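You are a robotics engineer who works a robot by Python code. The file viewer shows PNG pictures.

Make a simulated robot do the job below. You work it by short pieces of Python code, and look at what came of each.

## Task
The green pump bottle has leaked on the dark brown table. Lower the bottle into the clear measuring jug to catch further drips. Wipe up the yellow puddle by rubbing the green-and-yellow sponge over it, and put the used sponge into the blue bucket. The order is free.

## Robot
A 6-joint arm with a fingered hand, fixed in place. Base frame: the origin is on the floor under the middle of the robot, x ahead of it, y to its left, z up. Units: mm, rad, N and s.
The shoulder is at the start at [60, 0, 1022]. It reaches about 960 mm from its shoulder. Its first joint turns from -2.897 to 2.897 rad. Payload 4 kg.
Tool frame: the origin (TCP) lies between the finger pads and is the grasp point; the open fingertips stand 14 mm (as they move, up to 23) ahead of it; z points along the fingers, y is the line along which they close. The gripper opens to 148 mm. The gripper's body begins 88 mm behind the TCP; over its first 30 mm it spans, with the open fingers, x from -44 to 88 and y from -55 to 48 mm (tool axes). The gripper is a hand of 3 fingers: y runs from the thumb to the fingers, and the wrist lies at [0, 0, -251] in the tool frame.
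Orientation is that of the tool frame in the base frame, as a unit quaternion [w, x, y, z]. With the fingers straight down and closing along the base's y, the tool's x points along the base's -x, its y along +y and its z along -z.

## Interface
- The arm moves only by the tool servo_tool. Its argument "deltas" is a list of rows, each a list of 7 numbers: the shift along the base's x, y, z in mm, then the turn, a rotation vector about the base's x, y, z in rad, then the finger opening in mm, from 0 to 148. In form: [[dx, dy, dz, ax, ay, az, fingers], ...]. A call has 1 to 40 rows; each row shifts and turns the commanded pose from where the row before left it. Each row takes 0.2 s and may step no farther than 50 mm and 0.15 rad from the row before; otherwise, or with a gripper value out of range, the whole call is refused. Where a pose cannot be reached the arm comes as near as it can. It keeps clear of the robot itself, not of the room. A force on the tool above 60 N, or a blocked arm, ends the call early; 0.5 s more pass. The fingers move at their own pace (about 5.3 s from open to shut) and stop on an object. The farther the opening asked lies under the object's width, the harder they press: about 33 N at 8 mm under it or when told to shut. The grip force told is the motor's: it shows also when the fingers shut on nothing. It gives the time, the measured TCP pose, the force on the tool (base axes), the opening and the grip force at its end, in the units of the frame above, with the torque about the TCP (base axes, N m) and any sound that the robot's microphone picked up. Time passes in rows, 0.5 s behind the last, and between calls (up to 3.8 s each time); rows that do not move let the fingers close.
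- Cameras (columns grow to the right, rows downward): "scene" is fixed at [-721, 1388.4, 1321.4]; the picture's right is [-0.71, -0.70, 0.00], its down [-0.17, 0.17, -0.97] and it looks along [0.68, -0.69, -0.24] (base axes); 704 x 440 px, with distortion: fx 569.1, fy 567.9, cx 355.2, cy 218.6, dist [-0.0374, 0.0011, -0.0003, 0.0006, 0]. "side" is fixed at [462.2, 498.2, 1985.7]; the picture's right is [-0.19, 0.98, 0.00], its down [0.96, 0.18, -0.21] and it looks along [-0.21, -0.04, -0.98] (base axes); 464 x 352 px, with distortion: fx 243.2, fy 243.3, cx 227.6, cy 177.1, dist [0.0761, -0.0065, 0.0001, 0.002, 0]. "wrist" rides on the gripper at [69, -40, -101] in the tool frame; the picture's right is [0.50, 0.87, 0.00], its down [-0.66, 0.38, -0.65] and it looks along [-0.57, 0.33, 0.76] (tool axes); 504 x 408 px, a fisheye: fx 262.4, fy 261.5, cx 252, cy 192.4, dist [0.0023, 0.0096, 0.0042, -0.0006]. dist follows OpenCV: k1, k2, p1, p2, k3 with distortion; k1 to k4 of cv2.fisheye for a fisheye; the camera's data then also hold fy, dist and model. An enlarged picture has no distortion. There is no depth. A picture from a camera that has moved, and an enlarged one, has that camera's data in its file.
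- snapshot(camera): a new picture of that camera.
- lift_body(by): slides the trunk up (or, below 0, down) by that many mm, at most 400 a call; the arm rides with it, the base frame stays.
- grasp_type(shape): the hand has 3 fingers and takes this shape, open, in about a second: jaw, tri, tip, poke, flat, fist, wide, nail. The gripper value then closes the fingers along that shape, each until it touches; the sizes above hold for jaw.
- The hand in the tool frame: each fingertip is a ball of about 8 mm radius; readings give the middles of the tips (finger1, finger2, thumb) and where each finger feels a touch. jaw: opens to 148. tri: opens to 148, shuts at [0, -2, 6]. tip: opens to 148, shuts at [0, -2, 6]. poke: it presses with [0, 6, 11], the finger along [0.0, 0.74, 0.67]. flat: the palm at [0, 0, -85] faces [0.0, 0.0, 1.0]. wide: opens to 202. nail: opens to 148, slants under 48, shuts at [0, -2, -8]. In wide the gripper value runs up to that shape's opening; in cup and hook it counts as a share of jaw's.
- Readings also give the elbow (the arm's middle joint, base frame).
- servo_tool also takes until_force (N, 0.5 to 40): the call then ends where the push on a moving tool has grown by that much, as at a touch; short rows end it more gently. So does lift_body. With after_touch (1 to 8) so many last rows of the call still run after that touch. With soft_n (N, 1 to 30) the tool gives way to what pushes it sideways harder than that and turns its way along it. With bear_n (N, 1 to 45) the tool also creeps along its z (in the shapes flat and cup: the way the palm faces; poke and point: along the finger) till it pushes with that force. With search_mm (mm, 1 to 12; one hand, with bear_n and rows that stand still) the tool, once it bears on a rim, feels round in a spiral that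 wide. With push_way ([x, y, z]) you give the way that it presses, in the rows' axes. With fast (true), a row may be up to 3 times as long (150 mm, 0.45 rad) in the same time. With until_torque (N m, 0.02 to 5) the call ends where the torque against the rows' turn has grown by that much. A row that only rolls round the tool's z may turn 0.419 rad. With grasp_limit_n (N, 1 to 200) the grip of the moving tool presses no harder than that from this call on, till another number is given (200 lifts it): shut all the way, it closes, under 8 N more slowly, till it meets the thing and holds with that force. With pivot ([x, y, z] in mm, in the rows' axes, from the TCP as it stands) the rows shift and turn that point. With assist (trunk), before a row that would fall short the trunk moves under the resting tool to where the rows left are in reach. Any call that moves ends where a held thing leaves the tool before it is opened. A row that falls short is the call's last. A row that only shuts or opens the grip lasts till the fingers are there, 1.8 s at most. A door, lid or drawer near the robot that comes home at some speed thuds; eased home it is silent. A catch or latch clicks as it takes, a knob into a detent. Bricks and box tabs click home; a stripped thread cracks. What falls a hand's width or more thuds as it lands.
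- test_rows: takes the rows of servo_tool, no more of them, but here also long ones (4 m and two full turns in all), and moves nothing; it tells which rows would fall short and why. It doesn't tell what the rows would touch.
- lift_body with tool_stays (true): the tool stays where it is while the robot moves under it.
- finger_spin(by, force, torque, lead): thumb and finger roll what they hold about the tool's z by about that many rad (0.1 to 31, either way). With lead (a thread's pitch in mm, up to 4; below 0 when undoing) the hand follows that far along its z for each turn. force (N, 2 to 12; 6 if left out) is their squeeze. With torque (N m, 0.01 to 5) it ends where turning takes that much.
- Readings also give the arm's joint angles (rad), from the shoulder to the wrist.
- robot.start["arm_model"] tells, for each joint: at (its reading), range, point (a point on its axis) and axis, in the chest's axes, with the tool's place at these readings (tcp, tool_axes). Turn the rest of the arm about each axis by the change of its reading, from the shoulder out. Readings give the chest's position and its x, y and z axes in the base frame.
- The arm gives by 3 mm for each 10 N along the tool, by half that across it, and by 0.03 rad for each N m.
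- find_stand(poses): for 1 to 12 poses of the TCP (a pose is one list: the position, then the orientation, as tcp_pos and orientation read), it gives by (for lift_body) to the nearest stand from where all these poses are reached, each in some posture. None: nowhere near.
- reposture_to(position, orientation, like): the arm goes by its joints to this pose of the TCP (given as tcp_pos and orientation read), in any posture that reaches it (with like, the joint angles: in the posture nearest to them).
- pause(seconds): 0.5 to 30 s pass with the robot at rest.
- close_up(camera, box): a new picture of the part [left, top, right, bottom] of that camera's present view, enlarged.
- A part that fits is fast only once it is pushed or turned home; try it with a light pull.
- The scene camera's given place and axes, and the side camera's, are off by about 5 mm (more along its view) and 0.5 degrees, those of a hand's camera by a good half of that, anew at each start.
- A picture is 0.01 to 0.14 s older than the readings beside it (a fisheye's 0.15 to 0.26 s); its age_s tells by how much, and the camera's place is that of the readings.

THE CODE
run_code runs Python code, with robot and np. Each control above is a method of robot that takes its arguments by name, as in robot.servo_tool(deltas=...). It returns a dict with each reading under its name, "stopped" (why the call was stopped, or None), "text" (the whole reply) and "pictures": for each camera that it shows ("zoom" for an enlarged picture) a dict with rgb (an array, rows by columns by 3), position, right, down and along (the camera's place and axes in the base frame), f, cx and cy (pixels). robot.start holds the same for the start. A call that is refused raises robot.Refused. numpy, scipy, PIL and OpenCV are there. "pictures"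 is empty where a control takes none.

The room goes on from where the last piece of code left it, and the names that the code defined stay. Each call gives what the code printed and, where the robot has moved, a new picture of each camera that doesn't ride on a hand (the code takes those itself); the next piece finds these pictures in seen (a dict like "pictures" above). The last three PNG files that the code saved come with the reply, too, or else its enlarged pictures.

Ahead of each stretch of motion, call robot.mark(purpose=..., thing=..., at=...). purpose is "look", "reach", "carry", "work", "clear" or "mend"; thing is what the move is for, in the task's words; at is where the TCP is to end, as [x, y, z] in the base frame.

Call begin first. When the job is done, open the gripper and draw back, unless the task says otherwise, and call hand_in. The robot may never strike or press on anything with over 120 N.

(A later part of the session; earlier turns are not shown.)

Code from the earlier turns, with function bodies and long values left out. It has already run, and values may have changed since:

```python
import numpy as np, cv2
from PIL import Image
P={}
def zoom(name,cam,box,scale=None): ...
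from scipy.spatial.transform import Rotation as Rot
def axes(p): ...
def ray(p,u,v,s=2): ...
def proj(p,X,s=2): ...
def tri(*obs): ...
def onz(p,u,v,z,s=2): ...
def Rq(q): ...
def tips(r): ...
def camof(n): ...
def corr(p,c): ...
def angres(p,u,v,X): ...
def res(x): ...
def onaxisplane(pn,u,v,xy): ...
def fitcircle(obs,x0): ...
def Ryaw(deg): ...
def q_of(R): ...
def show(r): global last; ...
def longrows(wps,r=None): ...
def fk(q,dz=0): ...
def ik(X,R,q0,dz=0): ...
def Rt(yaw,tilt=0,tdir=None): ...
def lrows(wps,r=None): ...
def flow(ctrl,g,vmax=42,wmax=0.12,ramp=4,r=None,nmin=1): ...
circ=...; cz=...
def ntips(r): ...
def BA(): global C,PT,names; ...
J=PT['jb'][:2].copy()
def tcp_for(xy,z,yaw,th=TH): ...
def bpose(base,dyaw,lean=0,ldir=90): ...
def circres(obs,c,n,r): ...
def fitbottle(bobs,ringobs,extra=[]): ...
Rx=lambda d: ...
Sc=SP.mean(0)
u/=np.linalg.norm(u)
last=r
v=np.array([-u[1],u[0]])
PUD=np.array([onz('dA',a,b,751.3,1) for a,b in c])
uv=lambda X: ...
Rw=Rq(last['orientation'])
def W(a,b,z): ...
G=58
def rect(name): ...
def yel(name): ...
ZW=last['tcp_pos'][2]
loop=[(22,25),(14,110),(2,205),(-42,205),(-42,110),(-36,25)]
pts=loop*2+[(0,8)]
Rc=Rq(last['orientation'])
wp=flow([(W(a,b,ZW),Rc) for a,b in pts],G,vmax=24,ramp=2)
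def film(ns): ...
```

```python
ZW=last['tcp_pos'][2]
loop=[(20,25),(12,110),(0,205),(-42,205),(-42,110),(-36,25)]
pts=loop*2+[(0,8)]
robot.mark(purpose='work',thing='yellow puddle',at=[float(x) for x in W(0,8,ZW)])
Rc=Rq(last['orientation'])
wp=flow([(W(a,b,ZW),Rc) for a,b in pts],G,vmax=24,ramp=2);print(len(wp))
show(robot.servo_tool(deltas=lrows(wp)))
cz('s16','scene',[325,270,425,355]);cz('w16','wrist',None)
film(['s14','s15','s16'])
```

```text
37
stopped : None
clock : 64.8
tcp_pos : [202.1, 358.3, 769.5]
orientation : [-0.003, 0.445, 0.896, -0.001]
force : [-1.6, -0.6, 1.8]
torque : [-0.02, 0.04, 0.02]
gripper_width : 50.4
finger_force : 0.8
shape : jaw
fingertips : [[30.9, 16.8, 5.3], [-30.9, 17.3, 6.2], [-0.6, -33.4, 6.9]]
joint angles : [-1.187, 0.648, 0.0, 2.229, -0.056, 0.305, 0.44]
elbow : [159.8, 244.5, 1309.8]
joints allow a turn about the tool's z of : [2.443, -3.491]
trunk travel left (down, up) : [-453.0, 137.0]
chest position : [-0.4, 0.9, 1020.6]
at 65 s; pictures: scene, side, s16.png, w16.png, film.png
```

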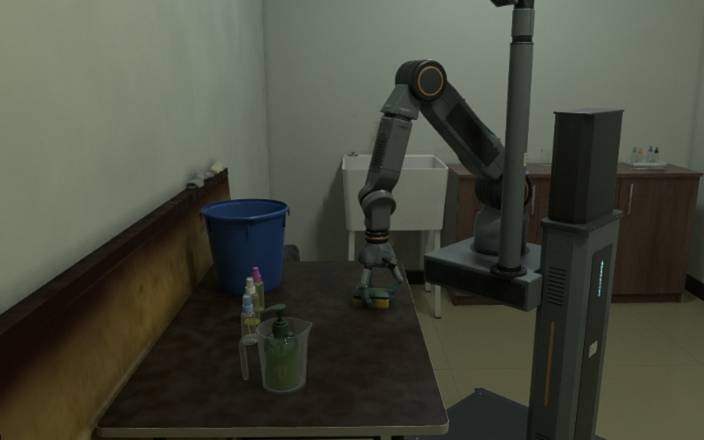

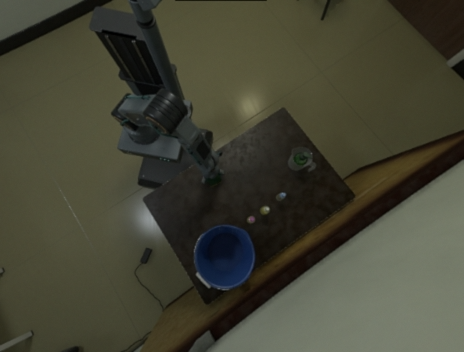

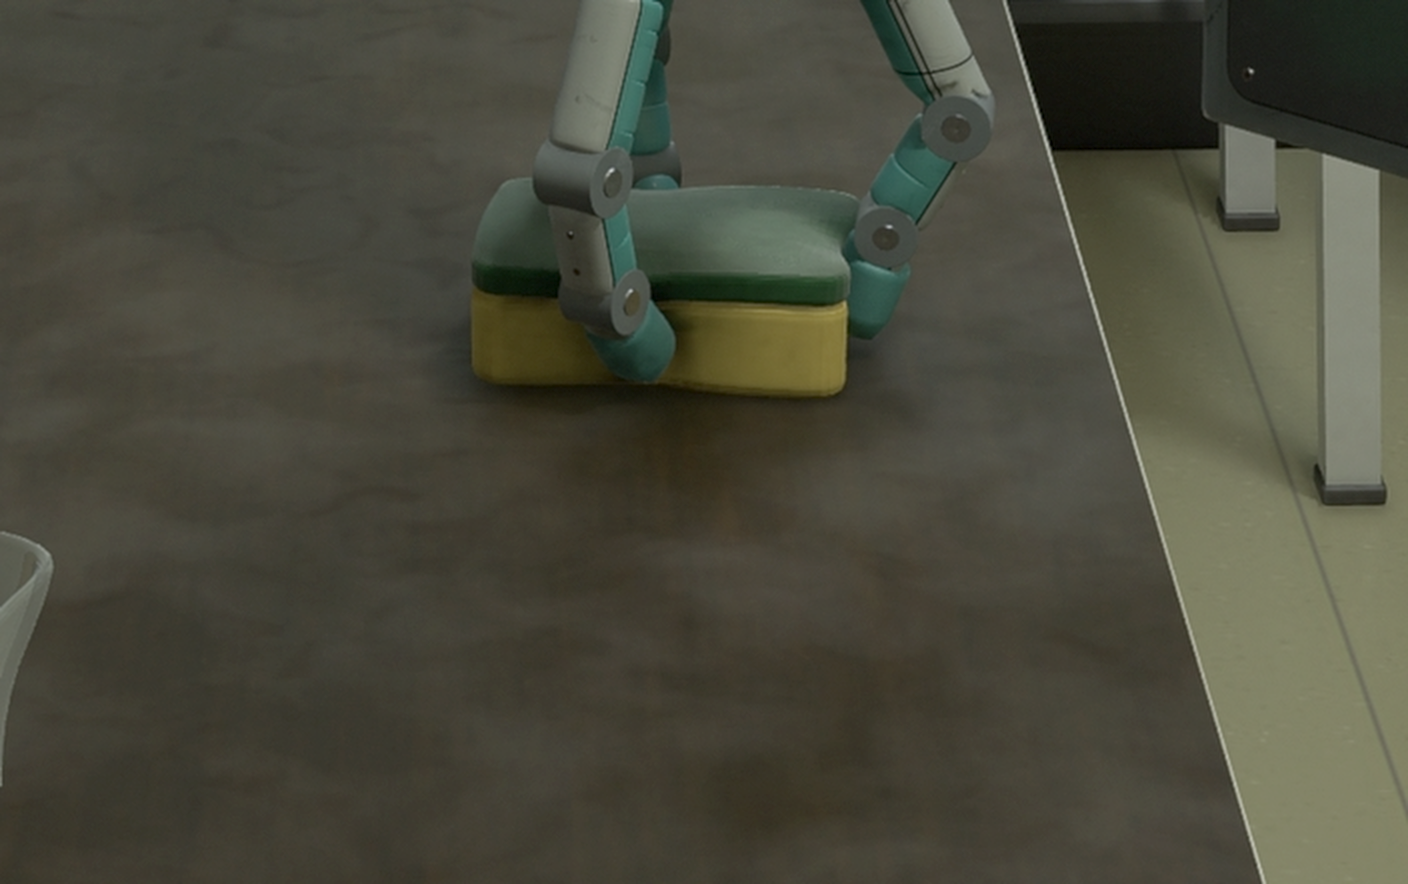

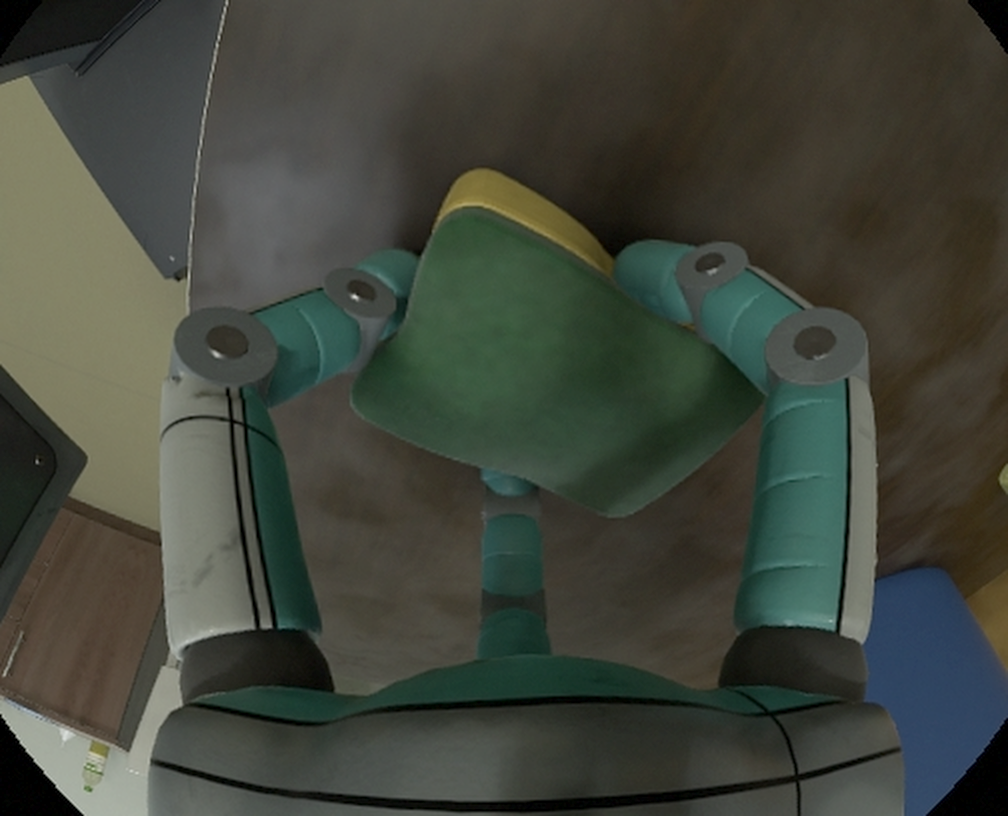

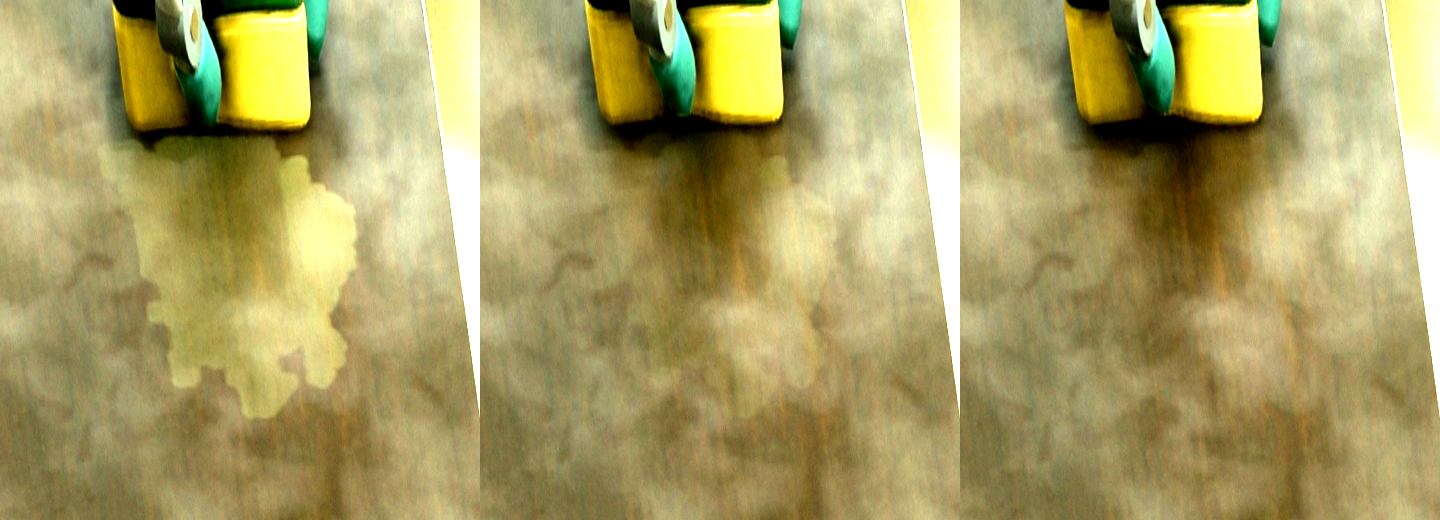

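```python
BK,_=fitcircle([('dB',460,65),('dB',330,100),('dB',193,350),('dB',260,540),('dB',460,627),('dB',620,570),('dB',732,360),('sB',410,143),('sB',1000,112),('sB',720,58),('sB',550,80),('sB',900,68)],[560,497,970,120]);print(BK)
fl=np.array([onz('dB',a,b,756) for a,b in [(470,133),(308,300),(470,468),(630,300)]]);print(fl.mean(0),np.linalg.norm(fl[:,:2]-BK[:2],axis=1))
for a,b in [((430,190),(982,165)),((470,400),(965,380)),((520,650),(946,625))]: print(onaxisplane('sB',*a,BK[:2]),onaxisplane('sB',*b,BK[:2]))
print('inner top',[np.linalg.norm(onz('dB',a,b,962)[:2]-BK[:2]).round(0) for a,b in [(215,350),(705,360),(460,598),(460,90)]])
cd=np.array([.866,-.5,0]);cs_=np.array([.5,.866,0])
HP=[cd*r+cs_*s+[0,0,z] for r,z in[(104,-116),(89,-99),(92,-130),(92,-140)] for s in(-13,13)]
HP+=[[x,y,z] for x in(-30,30) for y in(-37,58) for z in(-12,21)]
for a in(30,150,270):
    d=np.array([np.cos(np.radians(a)),np.sin(np.radians(a)),0]);HP+=[d*78+[0,0,-42],d*66+[0,0,6]]
HP+=[[55*np.cos(a),55*np.sin(a),z] for a in np.arange(12)*np.pi/6 for z in(-100,-190,-205)]
HP=np.array(HP,float)
def clear(X,R):
    Q=X+R.apply(HP);r=np.linalg.norm(Q[:,:2]-BK[:2],axis=1);rin=85.5+(np.minimum(Q[:,2],973)-756)*(21.5/206)
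    dr=np.where(r<rin,rin-r,np.where(r>135,r-135,-(r-rin)));up=Q[:,2]-BK[2]
    return np.where(up>0,np.hypot(np.maximum(dr,0),up),dr).min()
def reach(X,R): return np.linalg.norm(X+R.apply([0,0,-251])-[60,0,1021.5])
from scipy.optimize import minimize
def RR(yaw,a,b): return Rot.from_rotvec(np.radians([a,b,0]))*Ryaw(yaw)
for yaw in(-77,-110,-140,-165):
    for z,mt in((777,6),(860,11),(940,16),(1020,20)):
        f=lambda x:-min(clear(np.r_[BK[:2]+x[:2],z],RR(yaw,*x[2:])),35)+2*max(0,reach(np.r_[BK[:2]+x[:2],z],RR(yaw,*x[2:]))-690)+5*max(0,np.hypot(*x[2:])-mt)+.02*np.hypot(*x[:2])
        s=min((minimize(f,np.r_[np.random.randn(2)*8,mt*.6,-mt*.6],method='Nelder-Mead') for _ in range(4)),key=lambda s:s.fun)
        X=np.r_[BK[:2]+s.x[:2],z];R=RR(yaw,*s.x[2:]);print(yaw,z,s.x.round(1),round(clear(X,R),1),round(reach(X,R)))
```

```text
[561.2 499.8 973.2 118. ]
[561.4189 501.3592 756.    ] [85.9451 84.7726 85.8928 87.2094]
(np.float64(-112.0), np.float64(949.6)) (np.float64(109.7), np.float64(948.3))
(np.float64(-102.1), np.float64(860.5)) (np.float64(99.4), np.float64(856.2))
(np.float64(-89.0), np.float64(750.9)) (np.float64(87.5), np.float64(748.2))
inner top [np.float64(109.0), np.float64(108.0), np.float64(108.0), np.float64(107.0)]
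-77 777 [-4.6 -7.   5.6  2.3] 7.0 690
-77 860 [-1.6  6.7 10.9  1.7] 21.7 689
-77 940 [-1.1  9.3 15.5  1.1] 29.8 690
-77 1020 [  0.    0.   16.1 -11.1] 51.9 668
-110 777 [ 0.2 -0.5  6.   0.2] 8.7 690
-110 860 [ 1.8  8.9 10.9 -1.6] 23.3 683
-110 940 [-1.6 11.6 15.2  0.5] 32.2 690
-110 1020 [ 0.  -0.  18.9 -3.8] 49.8 682
-140 777 [-0.1 -0.3  5.6 -2.1] 8.9 684
-140 860 [ 4.2  7.8  9.8 -5. ] 23.4 676
-140 940 [ 4.3 10.5 12.7 -7. ] 32.3 678
-140 1020 [ 0.   0.  17.1 -8.7] 50.8 672
-165 777 [-0.2 -0.2  4.2 -4.2] 8.9 681
-165 860 [ 8.1  3.1  4.3 -9.3] 23.3 679
-165 940 [ 7.1  7.   7.5 -8. ] 32.9 690
-165 1020 [  0.   -0.   16.1 -11. ] 49.4 669
at 65 s; pictures: none, as the robot has not moved
```

```python
Xn=np.array(last['tcp_pos']);Rn=Rq(last['orientation'])
top=(np.r_[BK[:2]+[0,3],1015],RR(-110,18,-5));mid=(np.r_[BK[:2]+[1,10],870],RR(-110,11.5,-2.5));bot=(np.r_[BK[:2],777],RR(-110,5.5,-1))
wp=flow([(Xn+[0,0,170],Rn),((410,440,1065),RR(-90,10,-3)),top],G,vmax=38,wmax=0.1,ramp=5)
print([round(clear(X,R)) for X,R,_ in wp])
rows=lrows(wp);t=robot.test_rows(deltas=lrows(wp+[(*mid,G),(*bot,G)]))['text'];print(len(rows),t)
if t.startswith('every row') and min(clear(X,R) for X,R,_ in wp)>25:
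    robot.mark(purpose='carry',thing='green-and-yellow sponge',at=[float(x) for x in bot[0]])
    show(robot.servo_tool(deltas=rows))
    cz('s17','scene',[290,265,430,355]);cz('d17','side',[192,140,272,205]);cz('w17','wrist',None,np.r_[circ(BK,BK[2],118,32),circ(BK,756,85.5,24)])
```

```text
[187, 187, 185, 180, 172, 159, 141, 119, 92, 62, 44, 38, 40, 41, 31, 32, 48, 52, 50]
19 every row is in reach
fingertips at the last pose, as now bent (base frame): [[590.0, 524.0, 772.0], [568.0, 465.0, 766.0], [532.0, 512.0, 768.0]]
stopped : None
clock : 69.3
tcp_pos : [563.0, 503.0, 1012.2]
orientation : [-0.101, 0.808, 0.567, 0.124]
force : [0.4, -0.5, -0.2]
torque : [0.03, 0.01, -0.03]
gripper_width : 50.6
finger_force : 0.6
shape : jaw
fingertips : [[31.8, 18.1, 6.2], [-30.9, 18.9, 6.8], [-0.6, -33.4, 6.9]]
joint angles : [-0.726, 0.887, 0.0, 0.77, -0.232, 1.44, 0.621]
elbow : [304.7, 216.0, 1242.1]
joints allow a turn about the tool's z of : [2.269, -3.491]
trunk travel left (down, up) : [-453.0, 137.0]
chest position : [0.7, 1.1, 1021.5]
at 69 s; pictures: scene, side, s17.png, d17.png, w17.png
```

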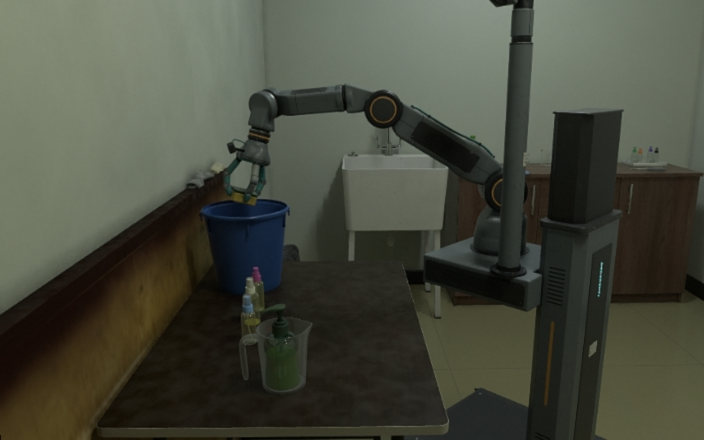

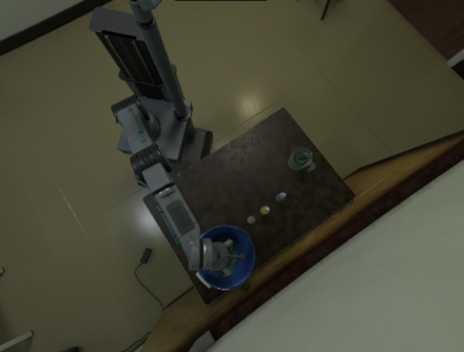

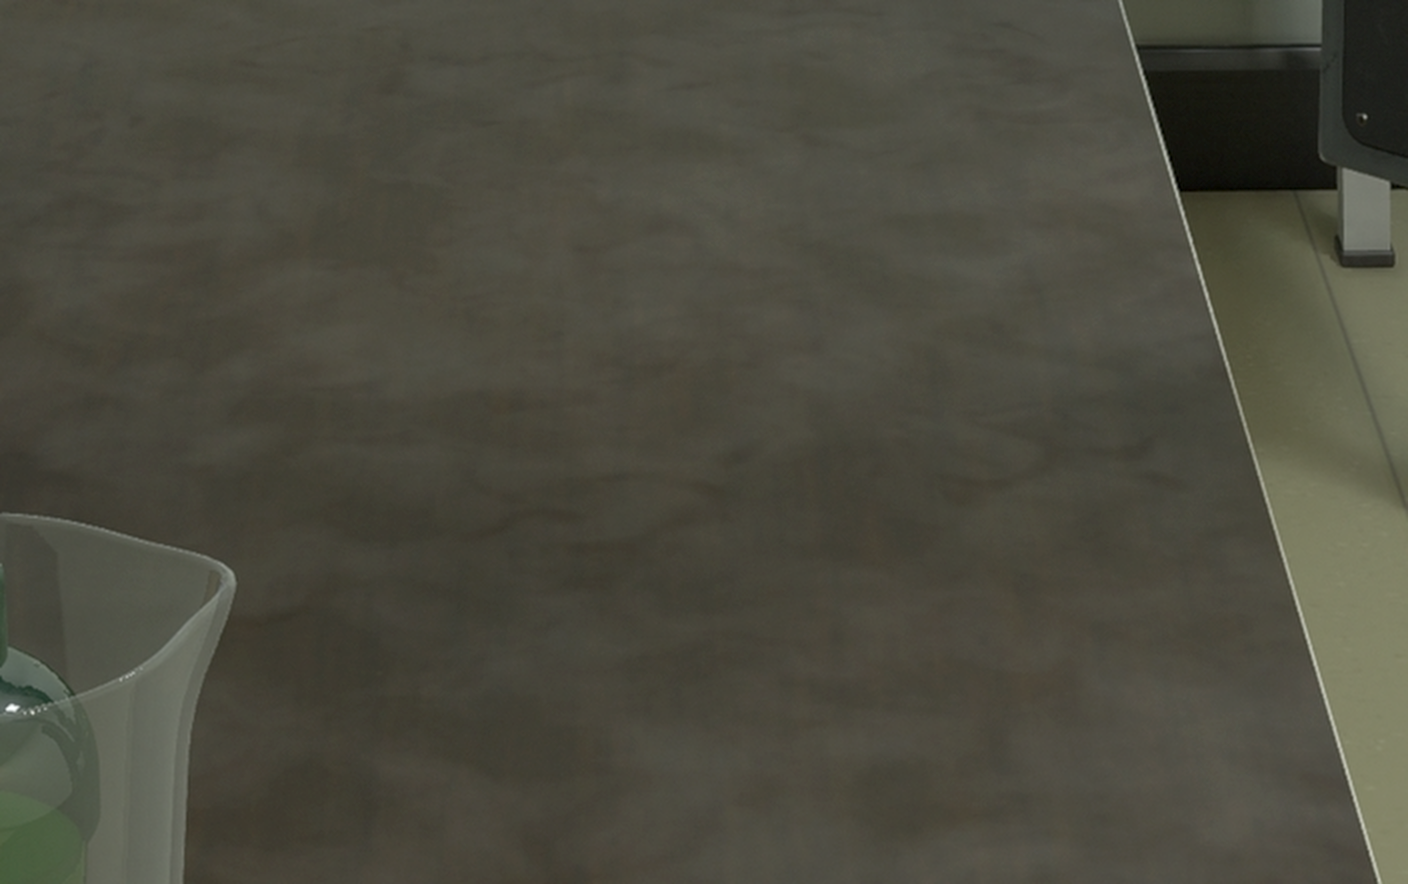

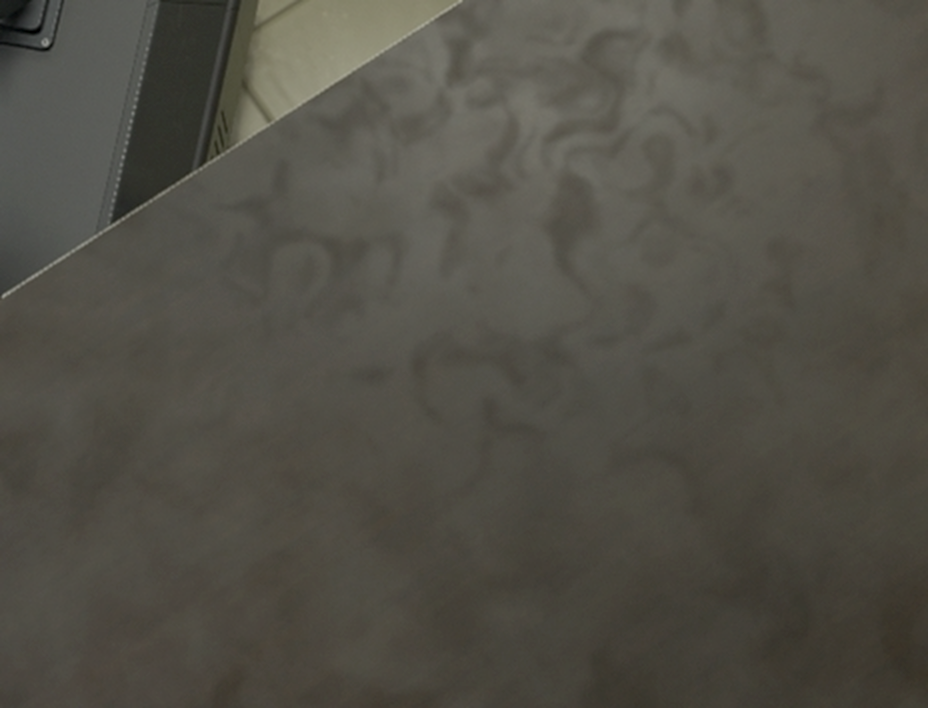

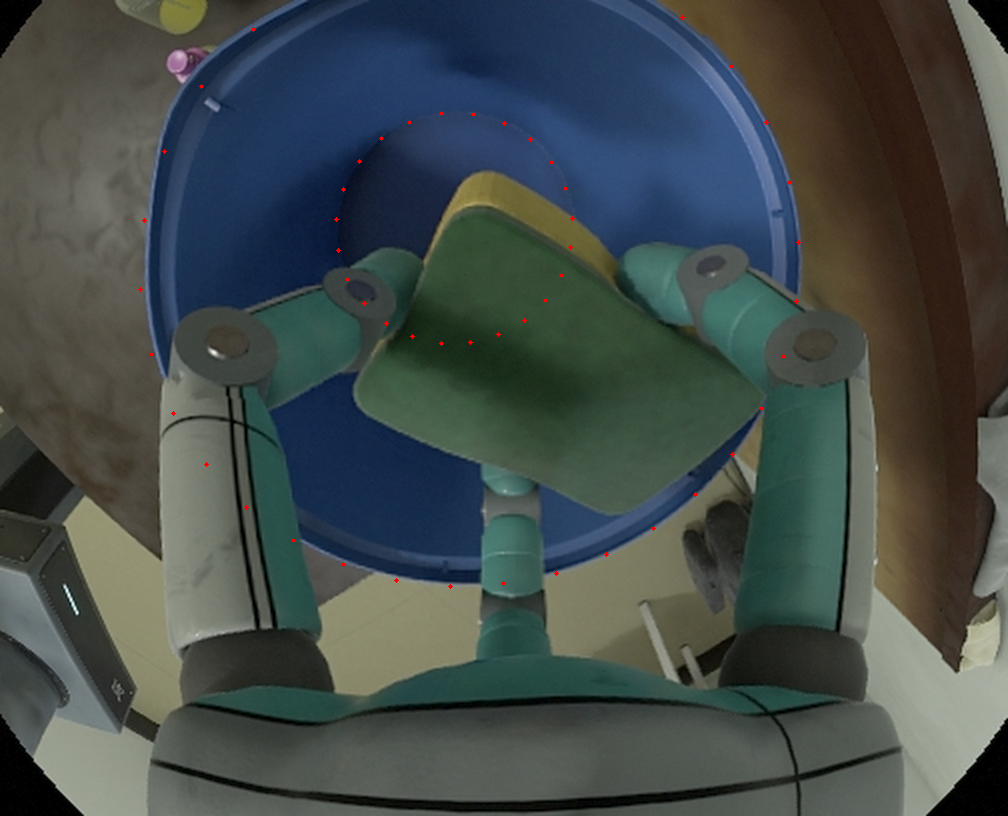

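```python
q=np.array(last['joint angles']);_,_,pts=fk(q);wr,el=pts[5],pts[3]
d=(el-wr)/np.linalg.norm(el-wr)
mk=np.array([wr+d*s+[0,0,dz] for s in(0,50,100,150) for dz in(0,-50)])
cz('s18','scene',[195,70,400,230],mk);cz('d18','side',[160,190,270,300],mk)
qb,e=ik(bot[0]+[0,0,4],bot[1],q);print(qb,e,fk(qb)[2][3],fk(qb)[2][5])
film(['s14','s17','d17'])
```

```text
[-0.7632  1.2484  0.      0.7007 -0.3044  1.3137  0.7187] 5.306024427328636e-06 [ 337.4905  265.7728 1110.7118] [ 556.8205  475.742  1030.5076]
at 69 s; pictures: s18.png, d18.png, film.png
```

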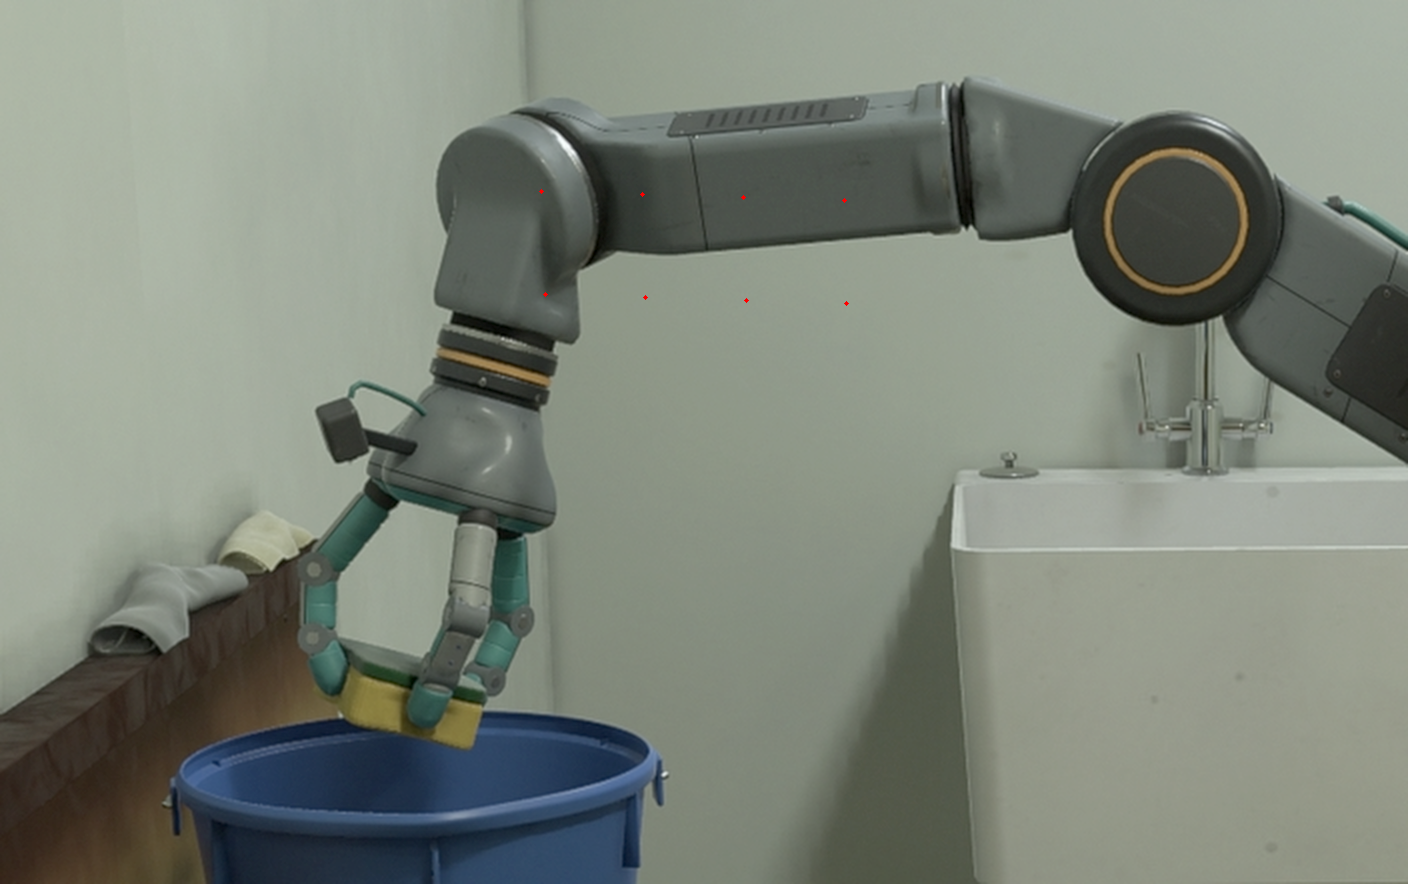

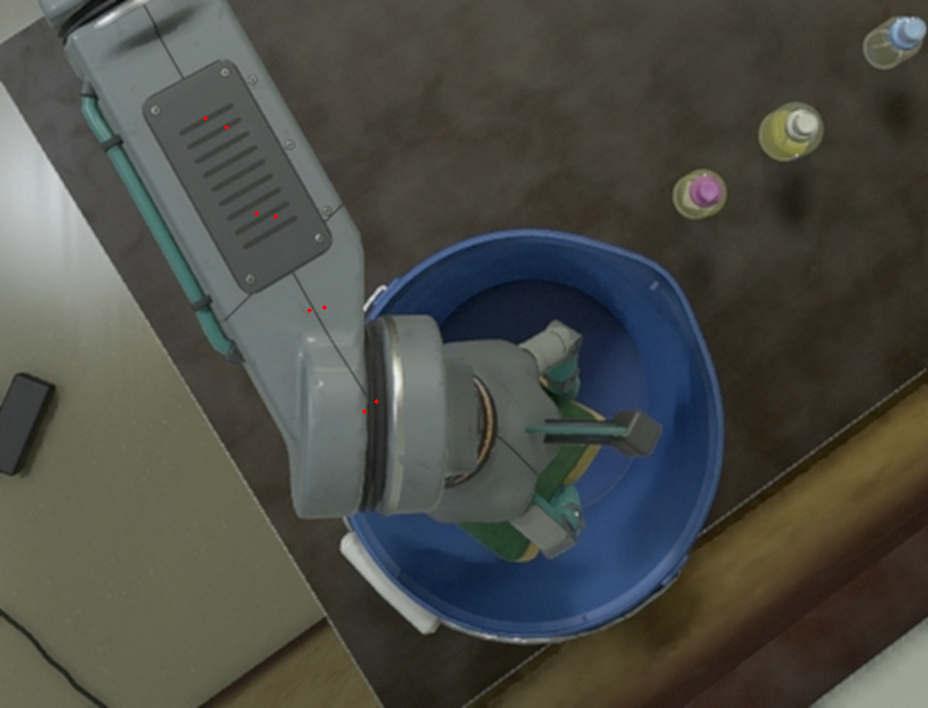

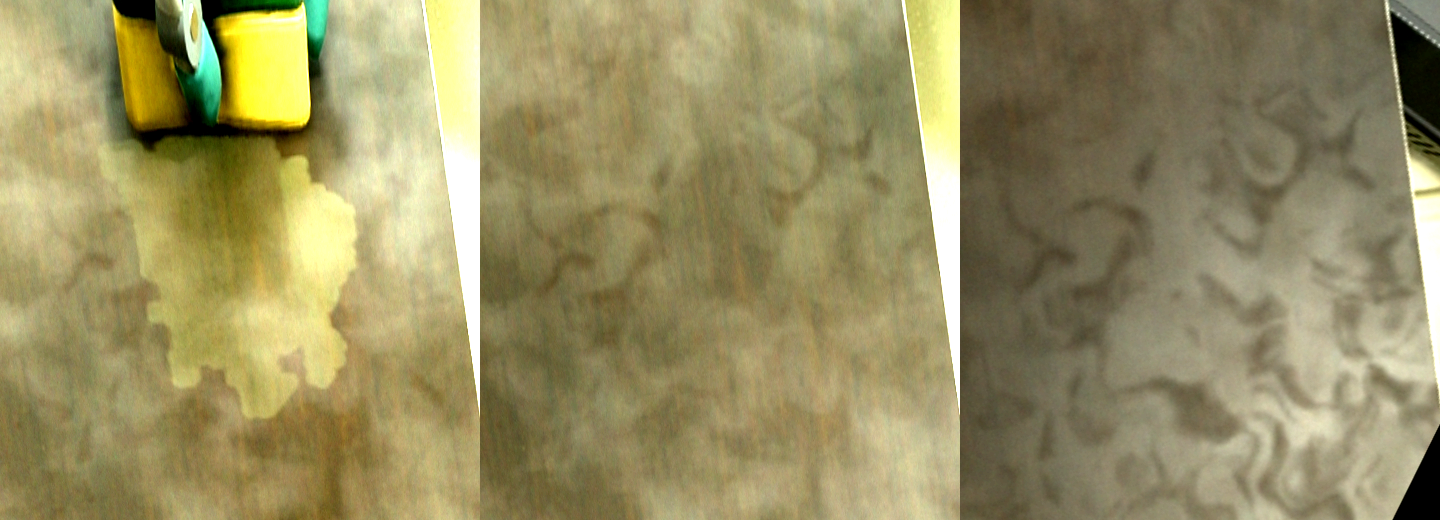

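```python
bot=(np.r_[BK[:2]+[-2,0],781],RR(-110,5.8,-1))
wp=flow([mid,bot],G,vmax=26,wmax=0.05,ramp=5)
print([round(clear(X,R)) for X,R,_ in wp])
rows=lrows(wp);t=robot.test_rows(deltas=rows)['text'];print(len(rows),t)
if t.startswith('every row'):
    robot.mark(purpose='carry',thing='green-and-yellow sponge',at=[float(x) for x in bot[0]])
    show(robot.servo_tool(deltas=rows))
    cz('s19','scene',[190,150,350,310],circ(BK,BK[2],118,32));cz('w19','wrist',None,circ(BK,756,85.5,24))
```

```text
[45, 40, 37, 28, 26, 25, 23, 20, 15, 11, 9, 7, 7]
13 every row is in reach
fingertips at the last pose, as now bent (base frame): [[587.0, 524.0, 779.0], [565.0, 465.0, 772.0], [528.0, 512.0, 776.0]]
stopped : None
clock : 72.9
tcp_pos : [559.2, 500.5, 782.3]
orientation : [-0.035, 0.819, 0.572, 0.039]
force : [-0.1, 0.1, -0.4]
torque : [-0.01, -0.02, 0.0]
gripper_width : 50.6
finger_force : 0.3
shape : jaw
fingertips : [[31.8, 18.1, 6.2], [-30.9, 18.9, 6.8], [-0.6, -33.4, 6.9]]
joint angles : [-0.764, 1.223, 0.0, 0.747, -0.29, 1.276, 0.733]
elbow : [332.4, 265.1, 1119.6]
joints allow a turn about the tool's z of : [2.269, -3.665]
trunk travel left (down, up) : [-453.0, 137.0]
chest position : [0.8, 1.2, 1021.5]
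at 73 s; pictures: scene, side, s19.png, w19.png
```

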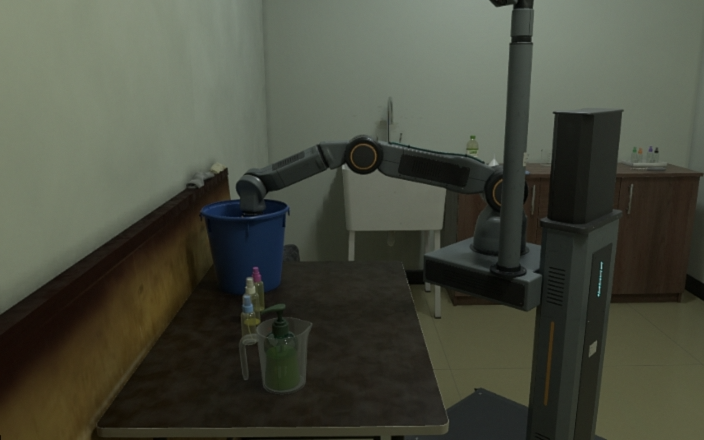

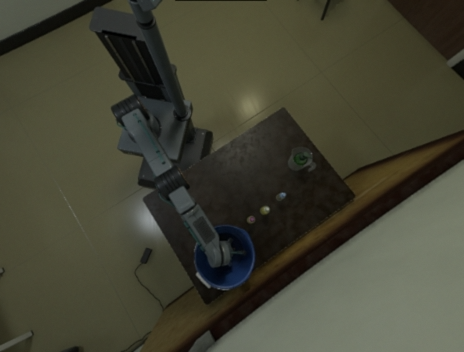

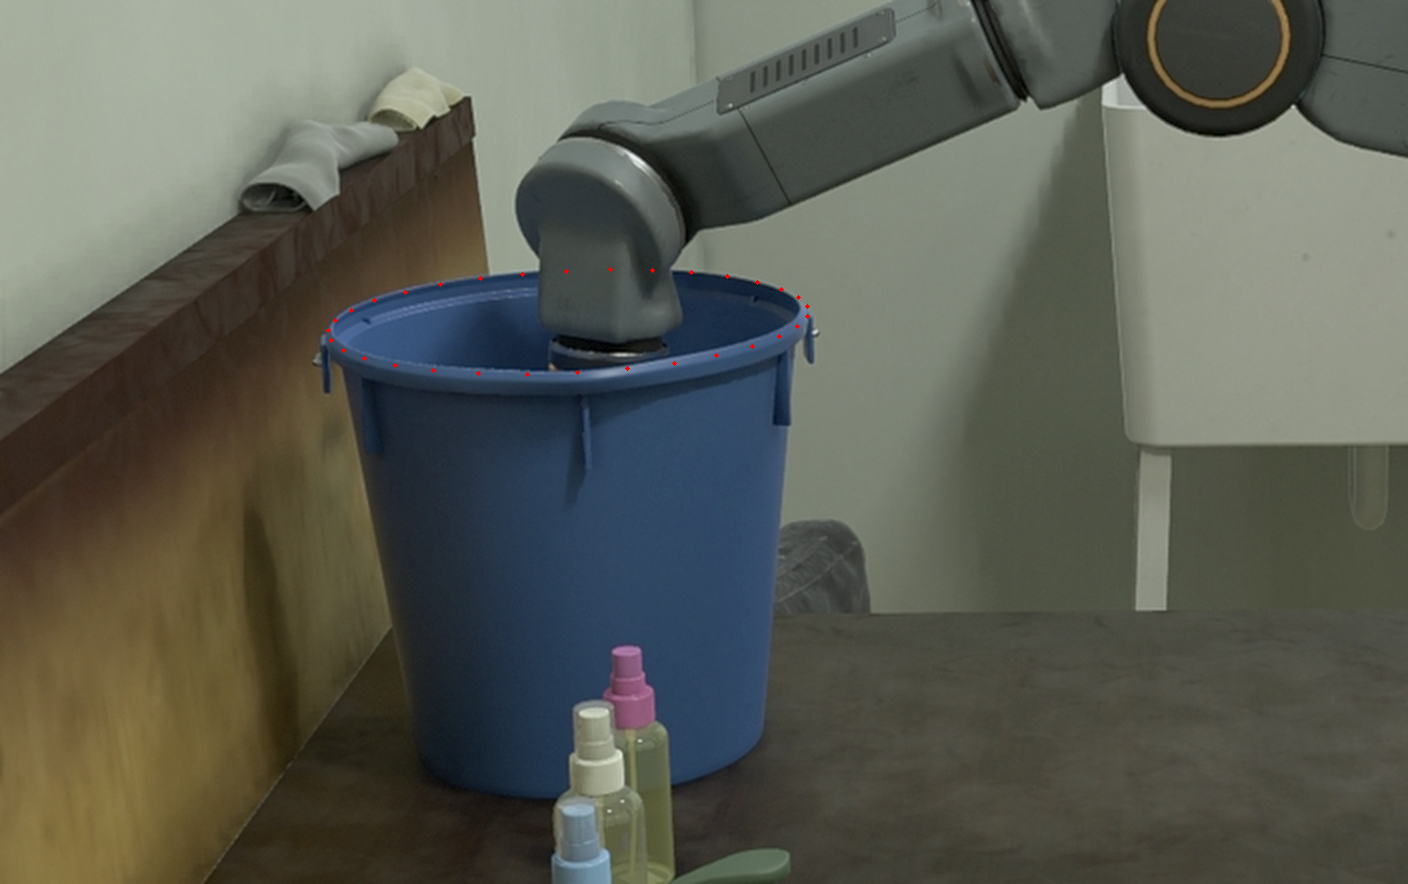

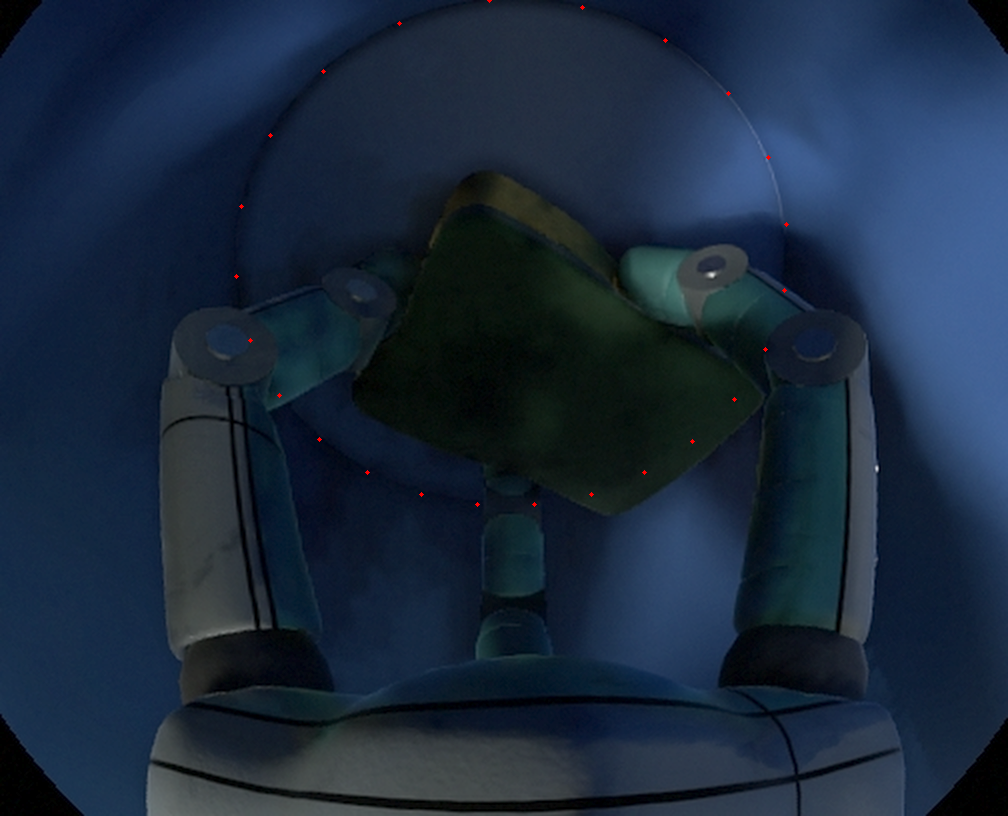

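```python
robot.mark(purpose='clear',thing='green-and-yellow sponge',at=[559,500,779])
show(robot.servo_tool(deltas=[[0,0,-3,0,0,0,G],[0,0,0,0,0,0,90]]))
cz('w20','wrist',None)
```

```text
stopped : None
clock : 73.9
tcp_pos : [558.9, 500.2, 780.1]
orientation : [-0.035, 0.819, 0.572, 0.039]
force : [0.1, -0.5, -0.5]
torque : [0.01, -0.02, -0.01]
gripper_width : 90.7
finger_force : 0.1
shape : jaw
fingertips : [[46.4, 27.2, 6.0], [-46.1, 27.4, 5.4], [0.9, -53.2, 7.0]]
joint angles : [-0.766, 1.227, 0.0, 0.749, -0.288, 1.269, 0.735]
elbow : [337.0, 264.8, 1121.0]
joints allow a turn about the tool's z of : [2.269, -3.665]
trunk travel left (down, up) : [-453.0, 137.0]
chest position : [0.8, 1.2, 1021.5]
at 74 s; pictures: scene, side, w20.png
```

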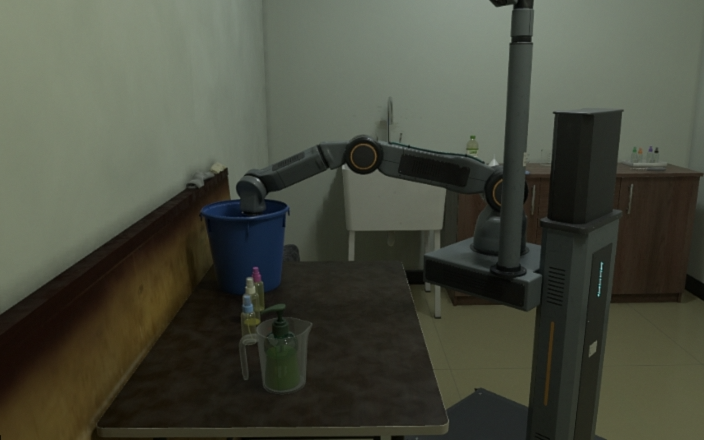

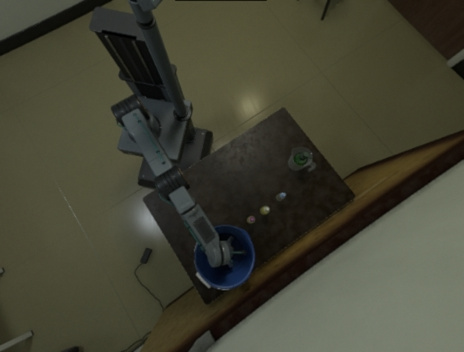

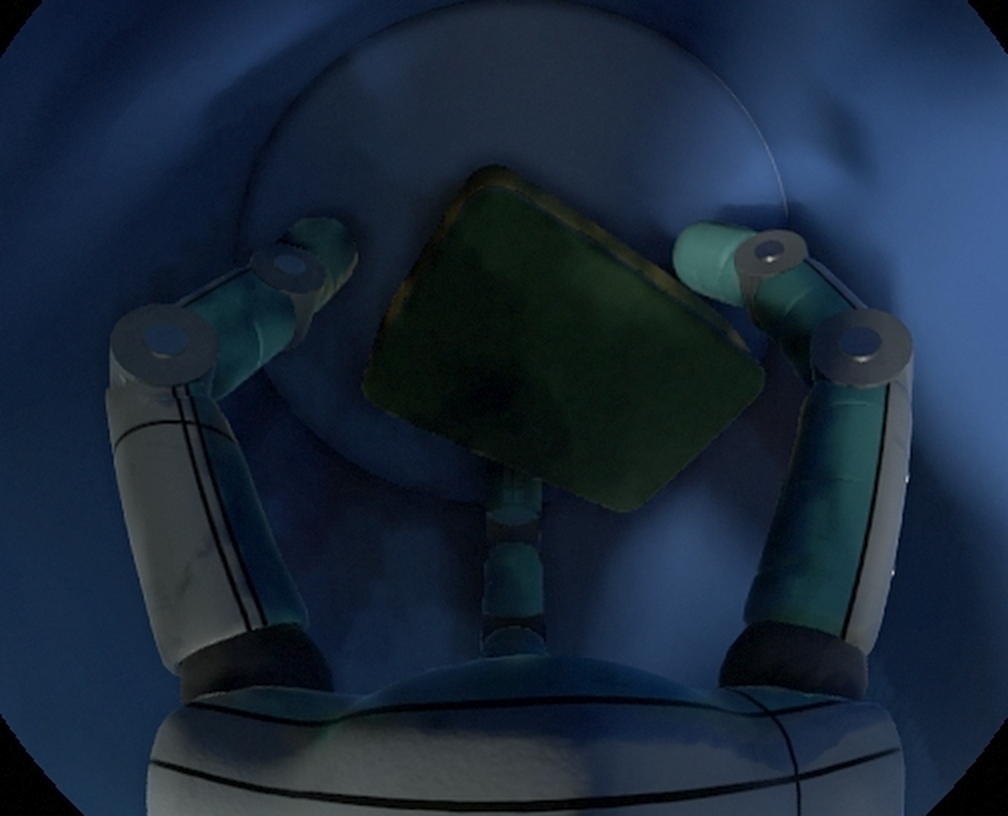

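```python
end=(np.array([460.,410,1090]),RR(-110,18,-5))
wp=flow([mid,(np.r_[BK[:2]+[0,6],980],RR(-110,16.5,-4.5)),(np.r_[BK[:2]+[0,3],1070],RR(-110,19,-6)),end],lambda X,f:90 if X[2]<1000 else 130,vmax=32,wmax=0.06,ramp=5)
print([round(clear(X,R)) for X,R,_ in wp])
rows=lrows(wp);t=robot.test_rows(deltas=rows)['text'];print(len(rows),t)
if t.startswith('every row'):
    robot.mark(purpose='clear',thing='green-and-yellow sponge',at=[float(x) for x in end[0]])
    show(robot.servo_tool(deltas=rows))
    cz('s21','scene',[190,180,430,420],np.r_[circ(BK,BK[2],118,32),circ(J,866.7,46.7),[PT[k] for k in('blue','white','pink')]]);cz('d21','side',[180,130,330,300]);cz('d22','side',[180,218,270,298])
```

```text
[6, 8, 12, 16, 23, 27, 28, 32, 41, 56, 68, 71, 75, 79, 83, 85, 86]
17 every row is in reach
fingertips at the last pose, as now bent (base frame): [[501.0, 443.0, 1097.0], [471.0, 361.0, 1068.0], [411.0, 429.0, 1085.0]]
stopped : None
clock : 77.8
tcp_pos : [459.1, 410.2, 1089.5]
orientation : [-0.102, 0.809, 0.565, 0.125]
force : [0.8, -0.2, -0.1]
torque : [-0.01, -0.03, 0.01]
gripper_width : 129.2
finger_force : 0.0
shape : jaw
fingertips : [[62.5, 36.6, 5.7], [-62.5, 36.5, 6.7], [-0.2, -73.0, 6.2]]
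joint angles : [-0.719, 0.412, 0.0, 1.4, -0.147, 1.253, 0.651]
elbow : [202.4, 126.3, 1368.3]
joints allow a turn about the tool's z of : [2.269, -3.665]
trunk travel left (down, up) : [-453.0, 137.0]
chest position : [0.4, 0.8, 1021.5]
at 78 s; pictures: scene, side, s21.png, d21.png, d22.png
```

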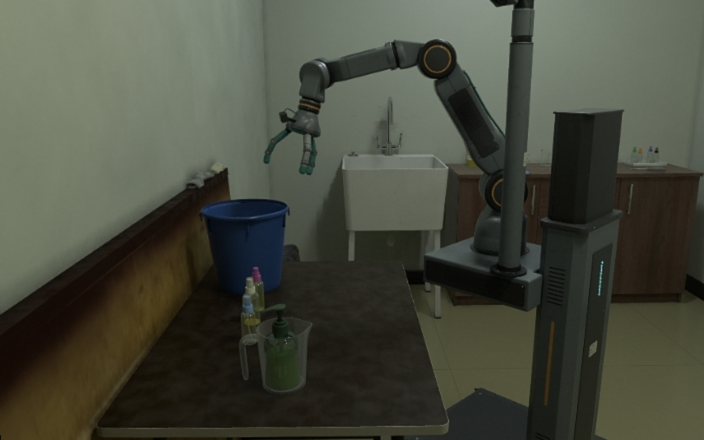

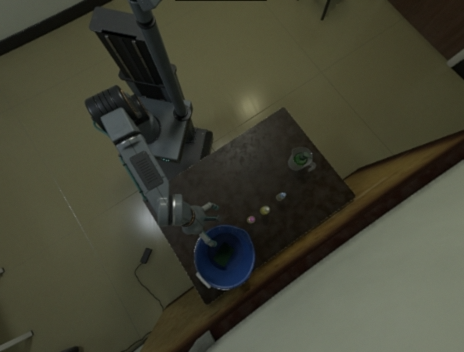

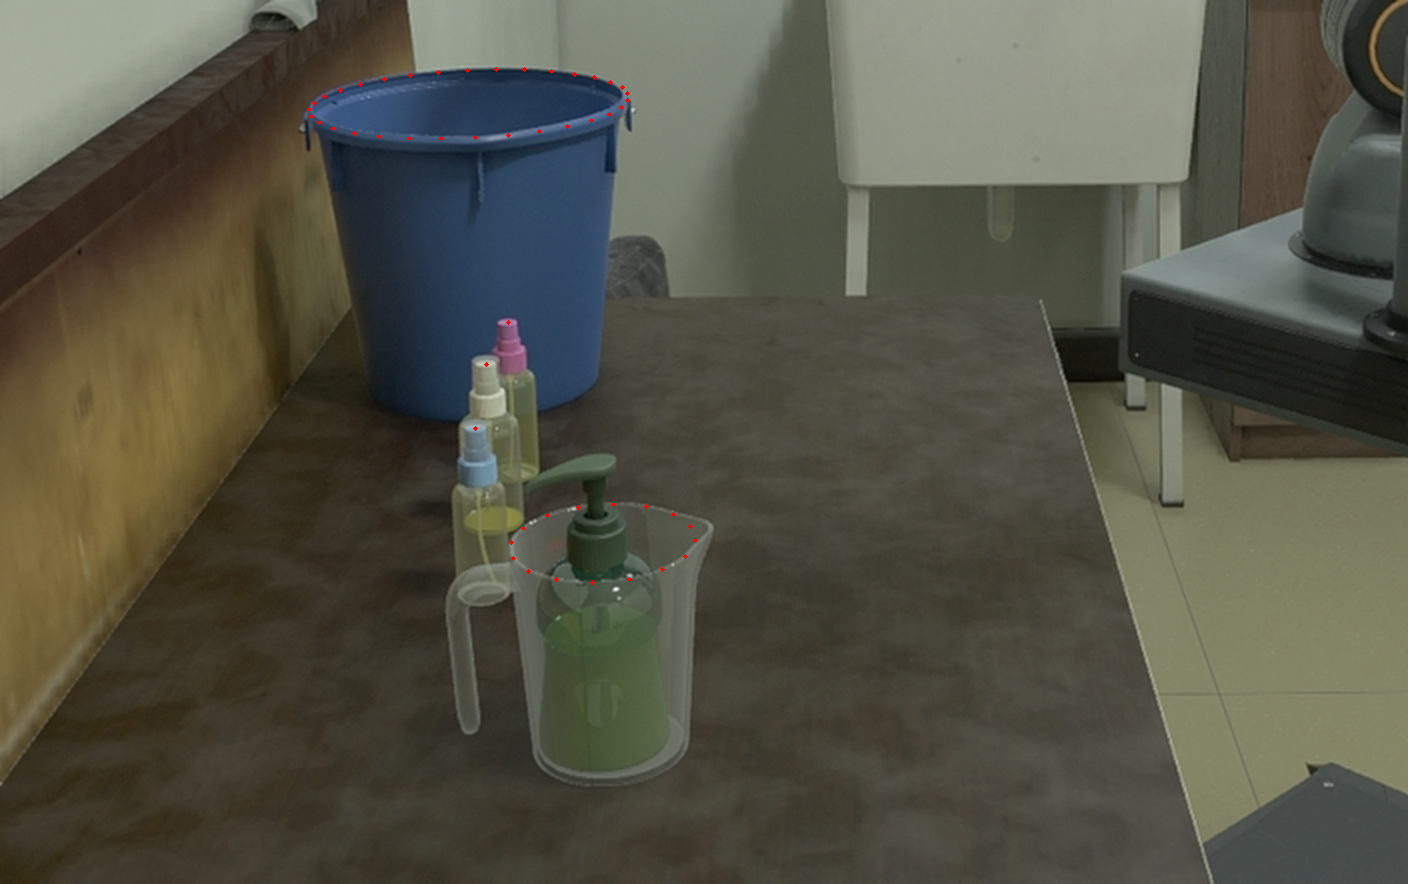

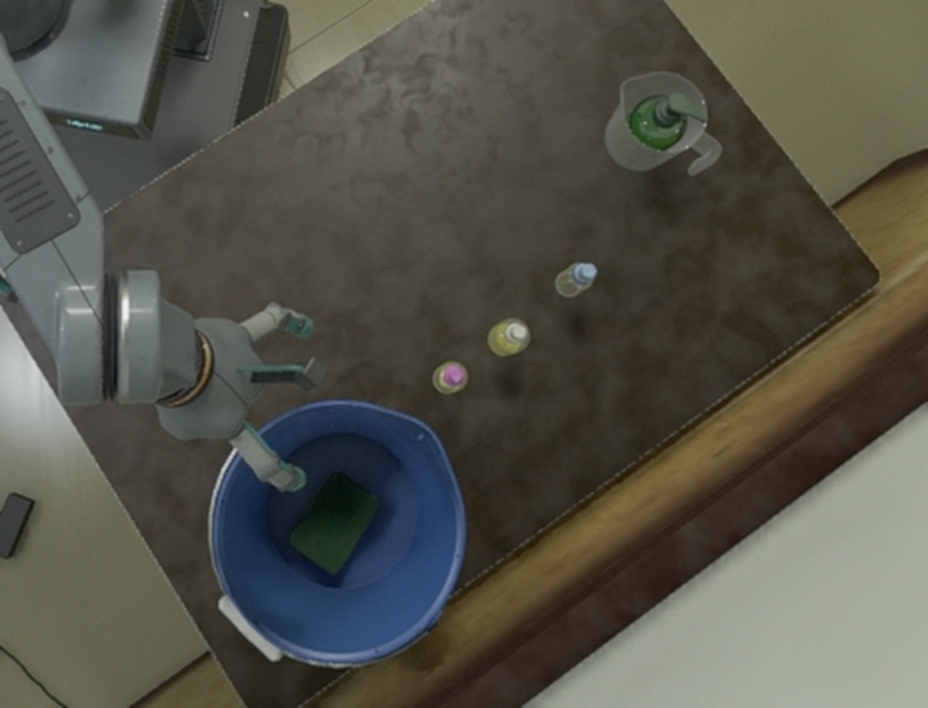

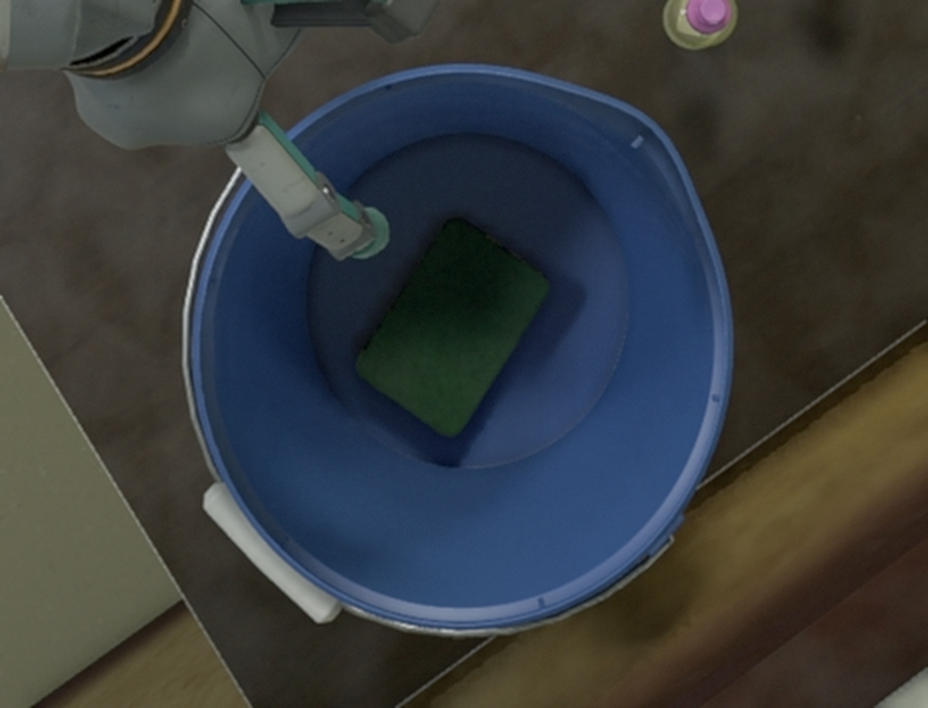

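Request:
hand_in()

```text
Handed in.
```

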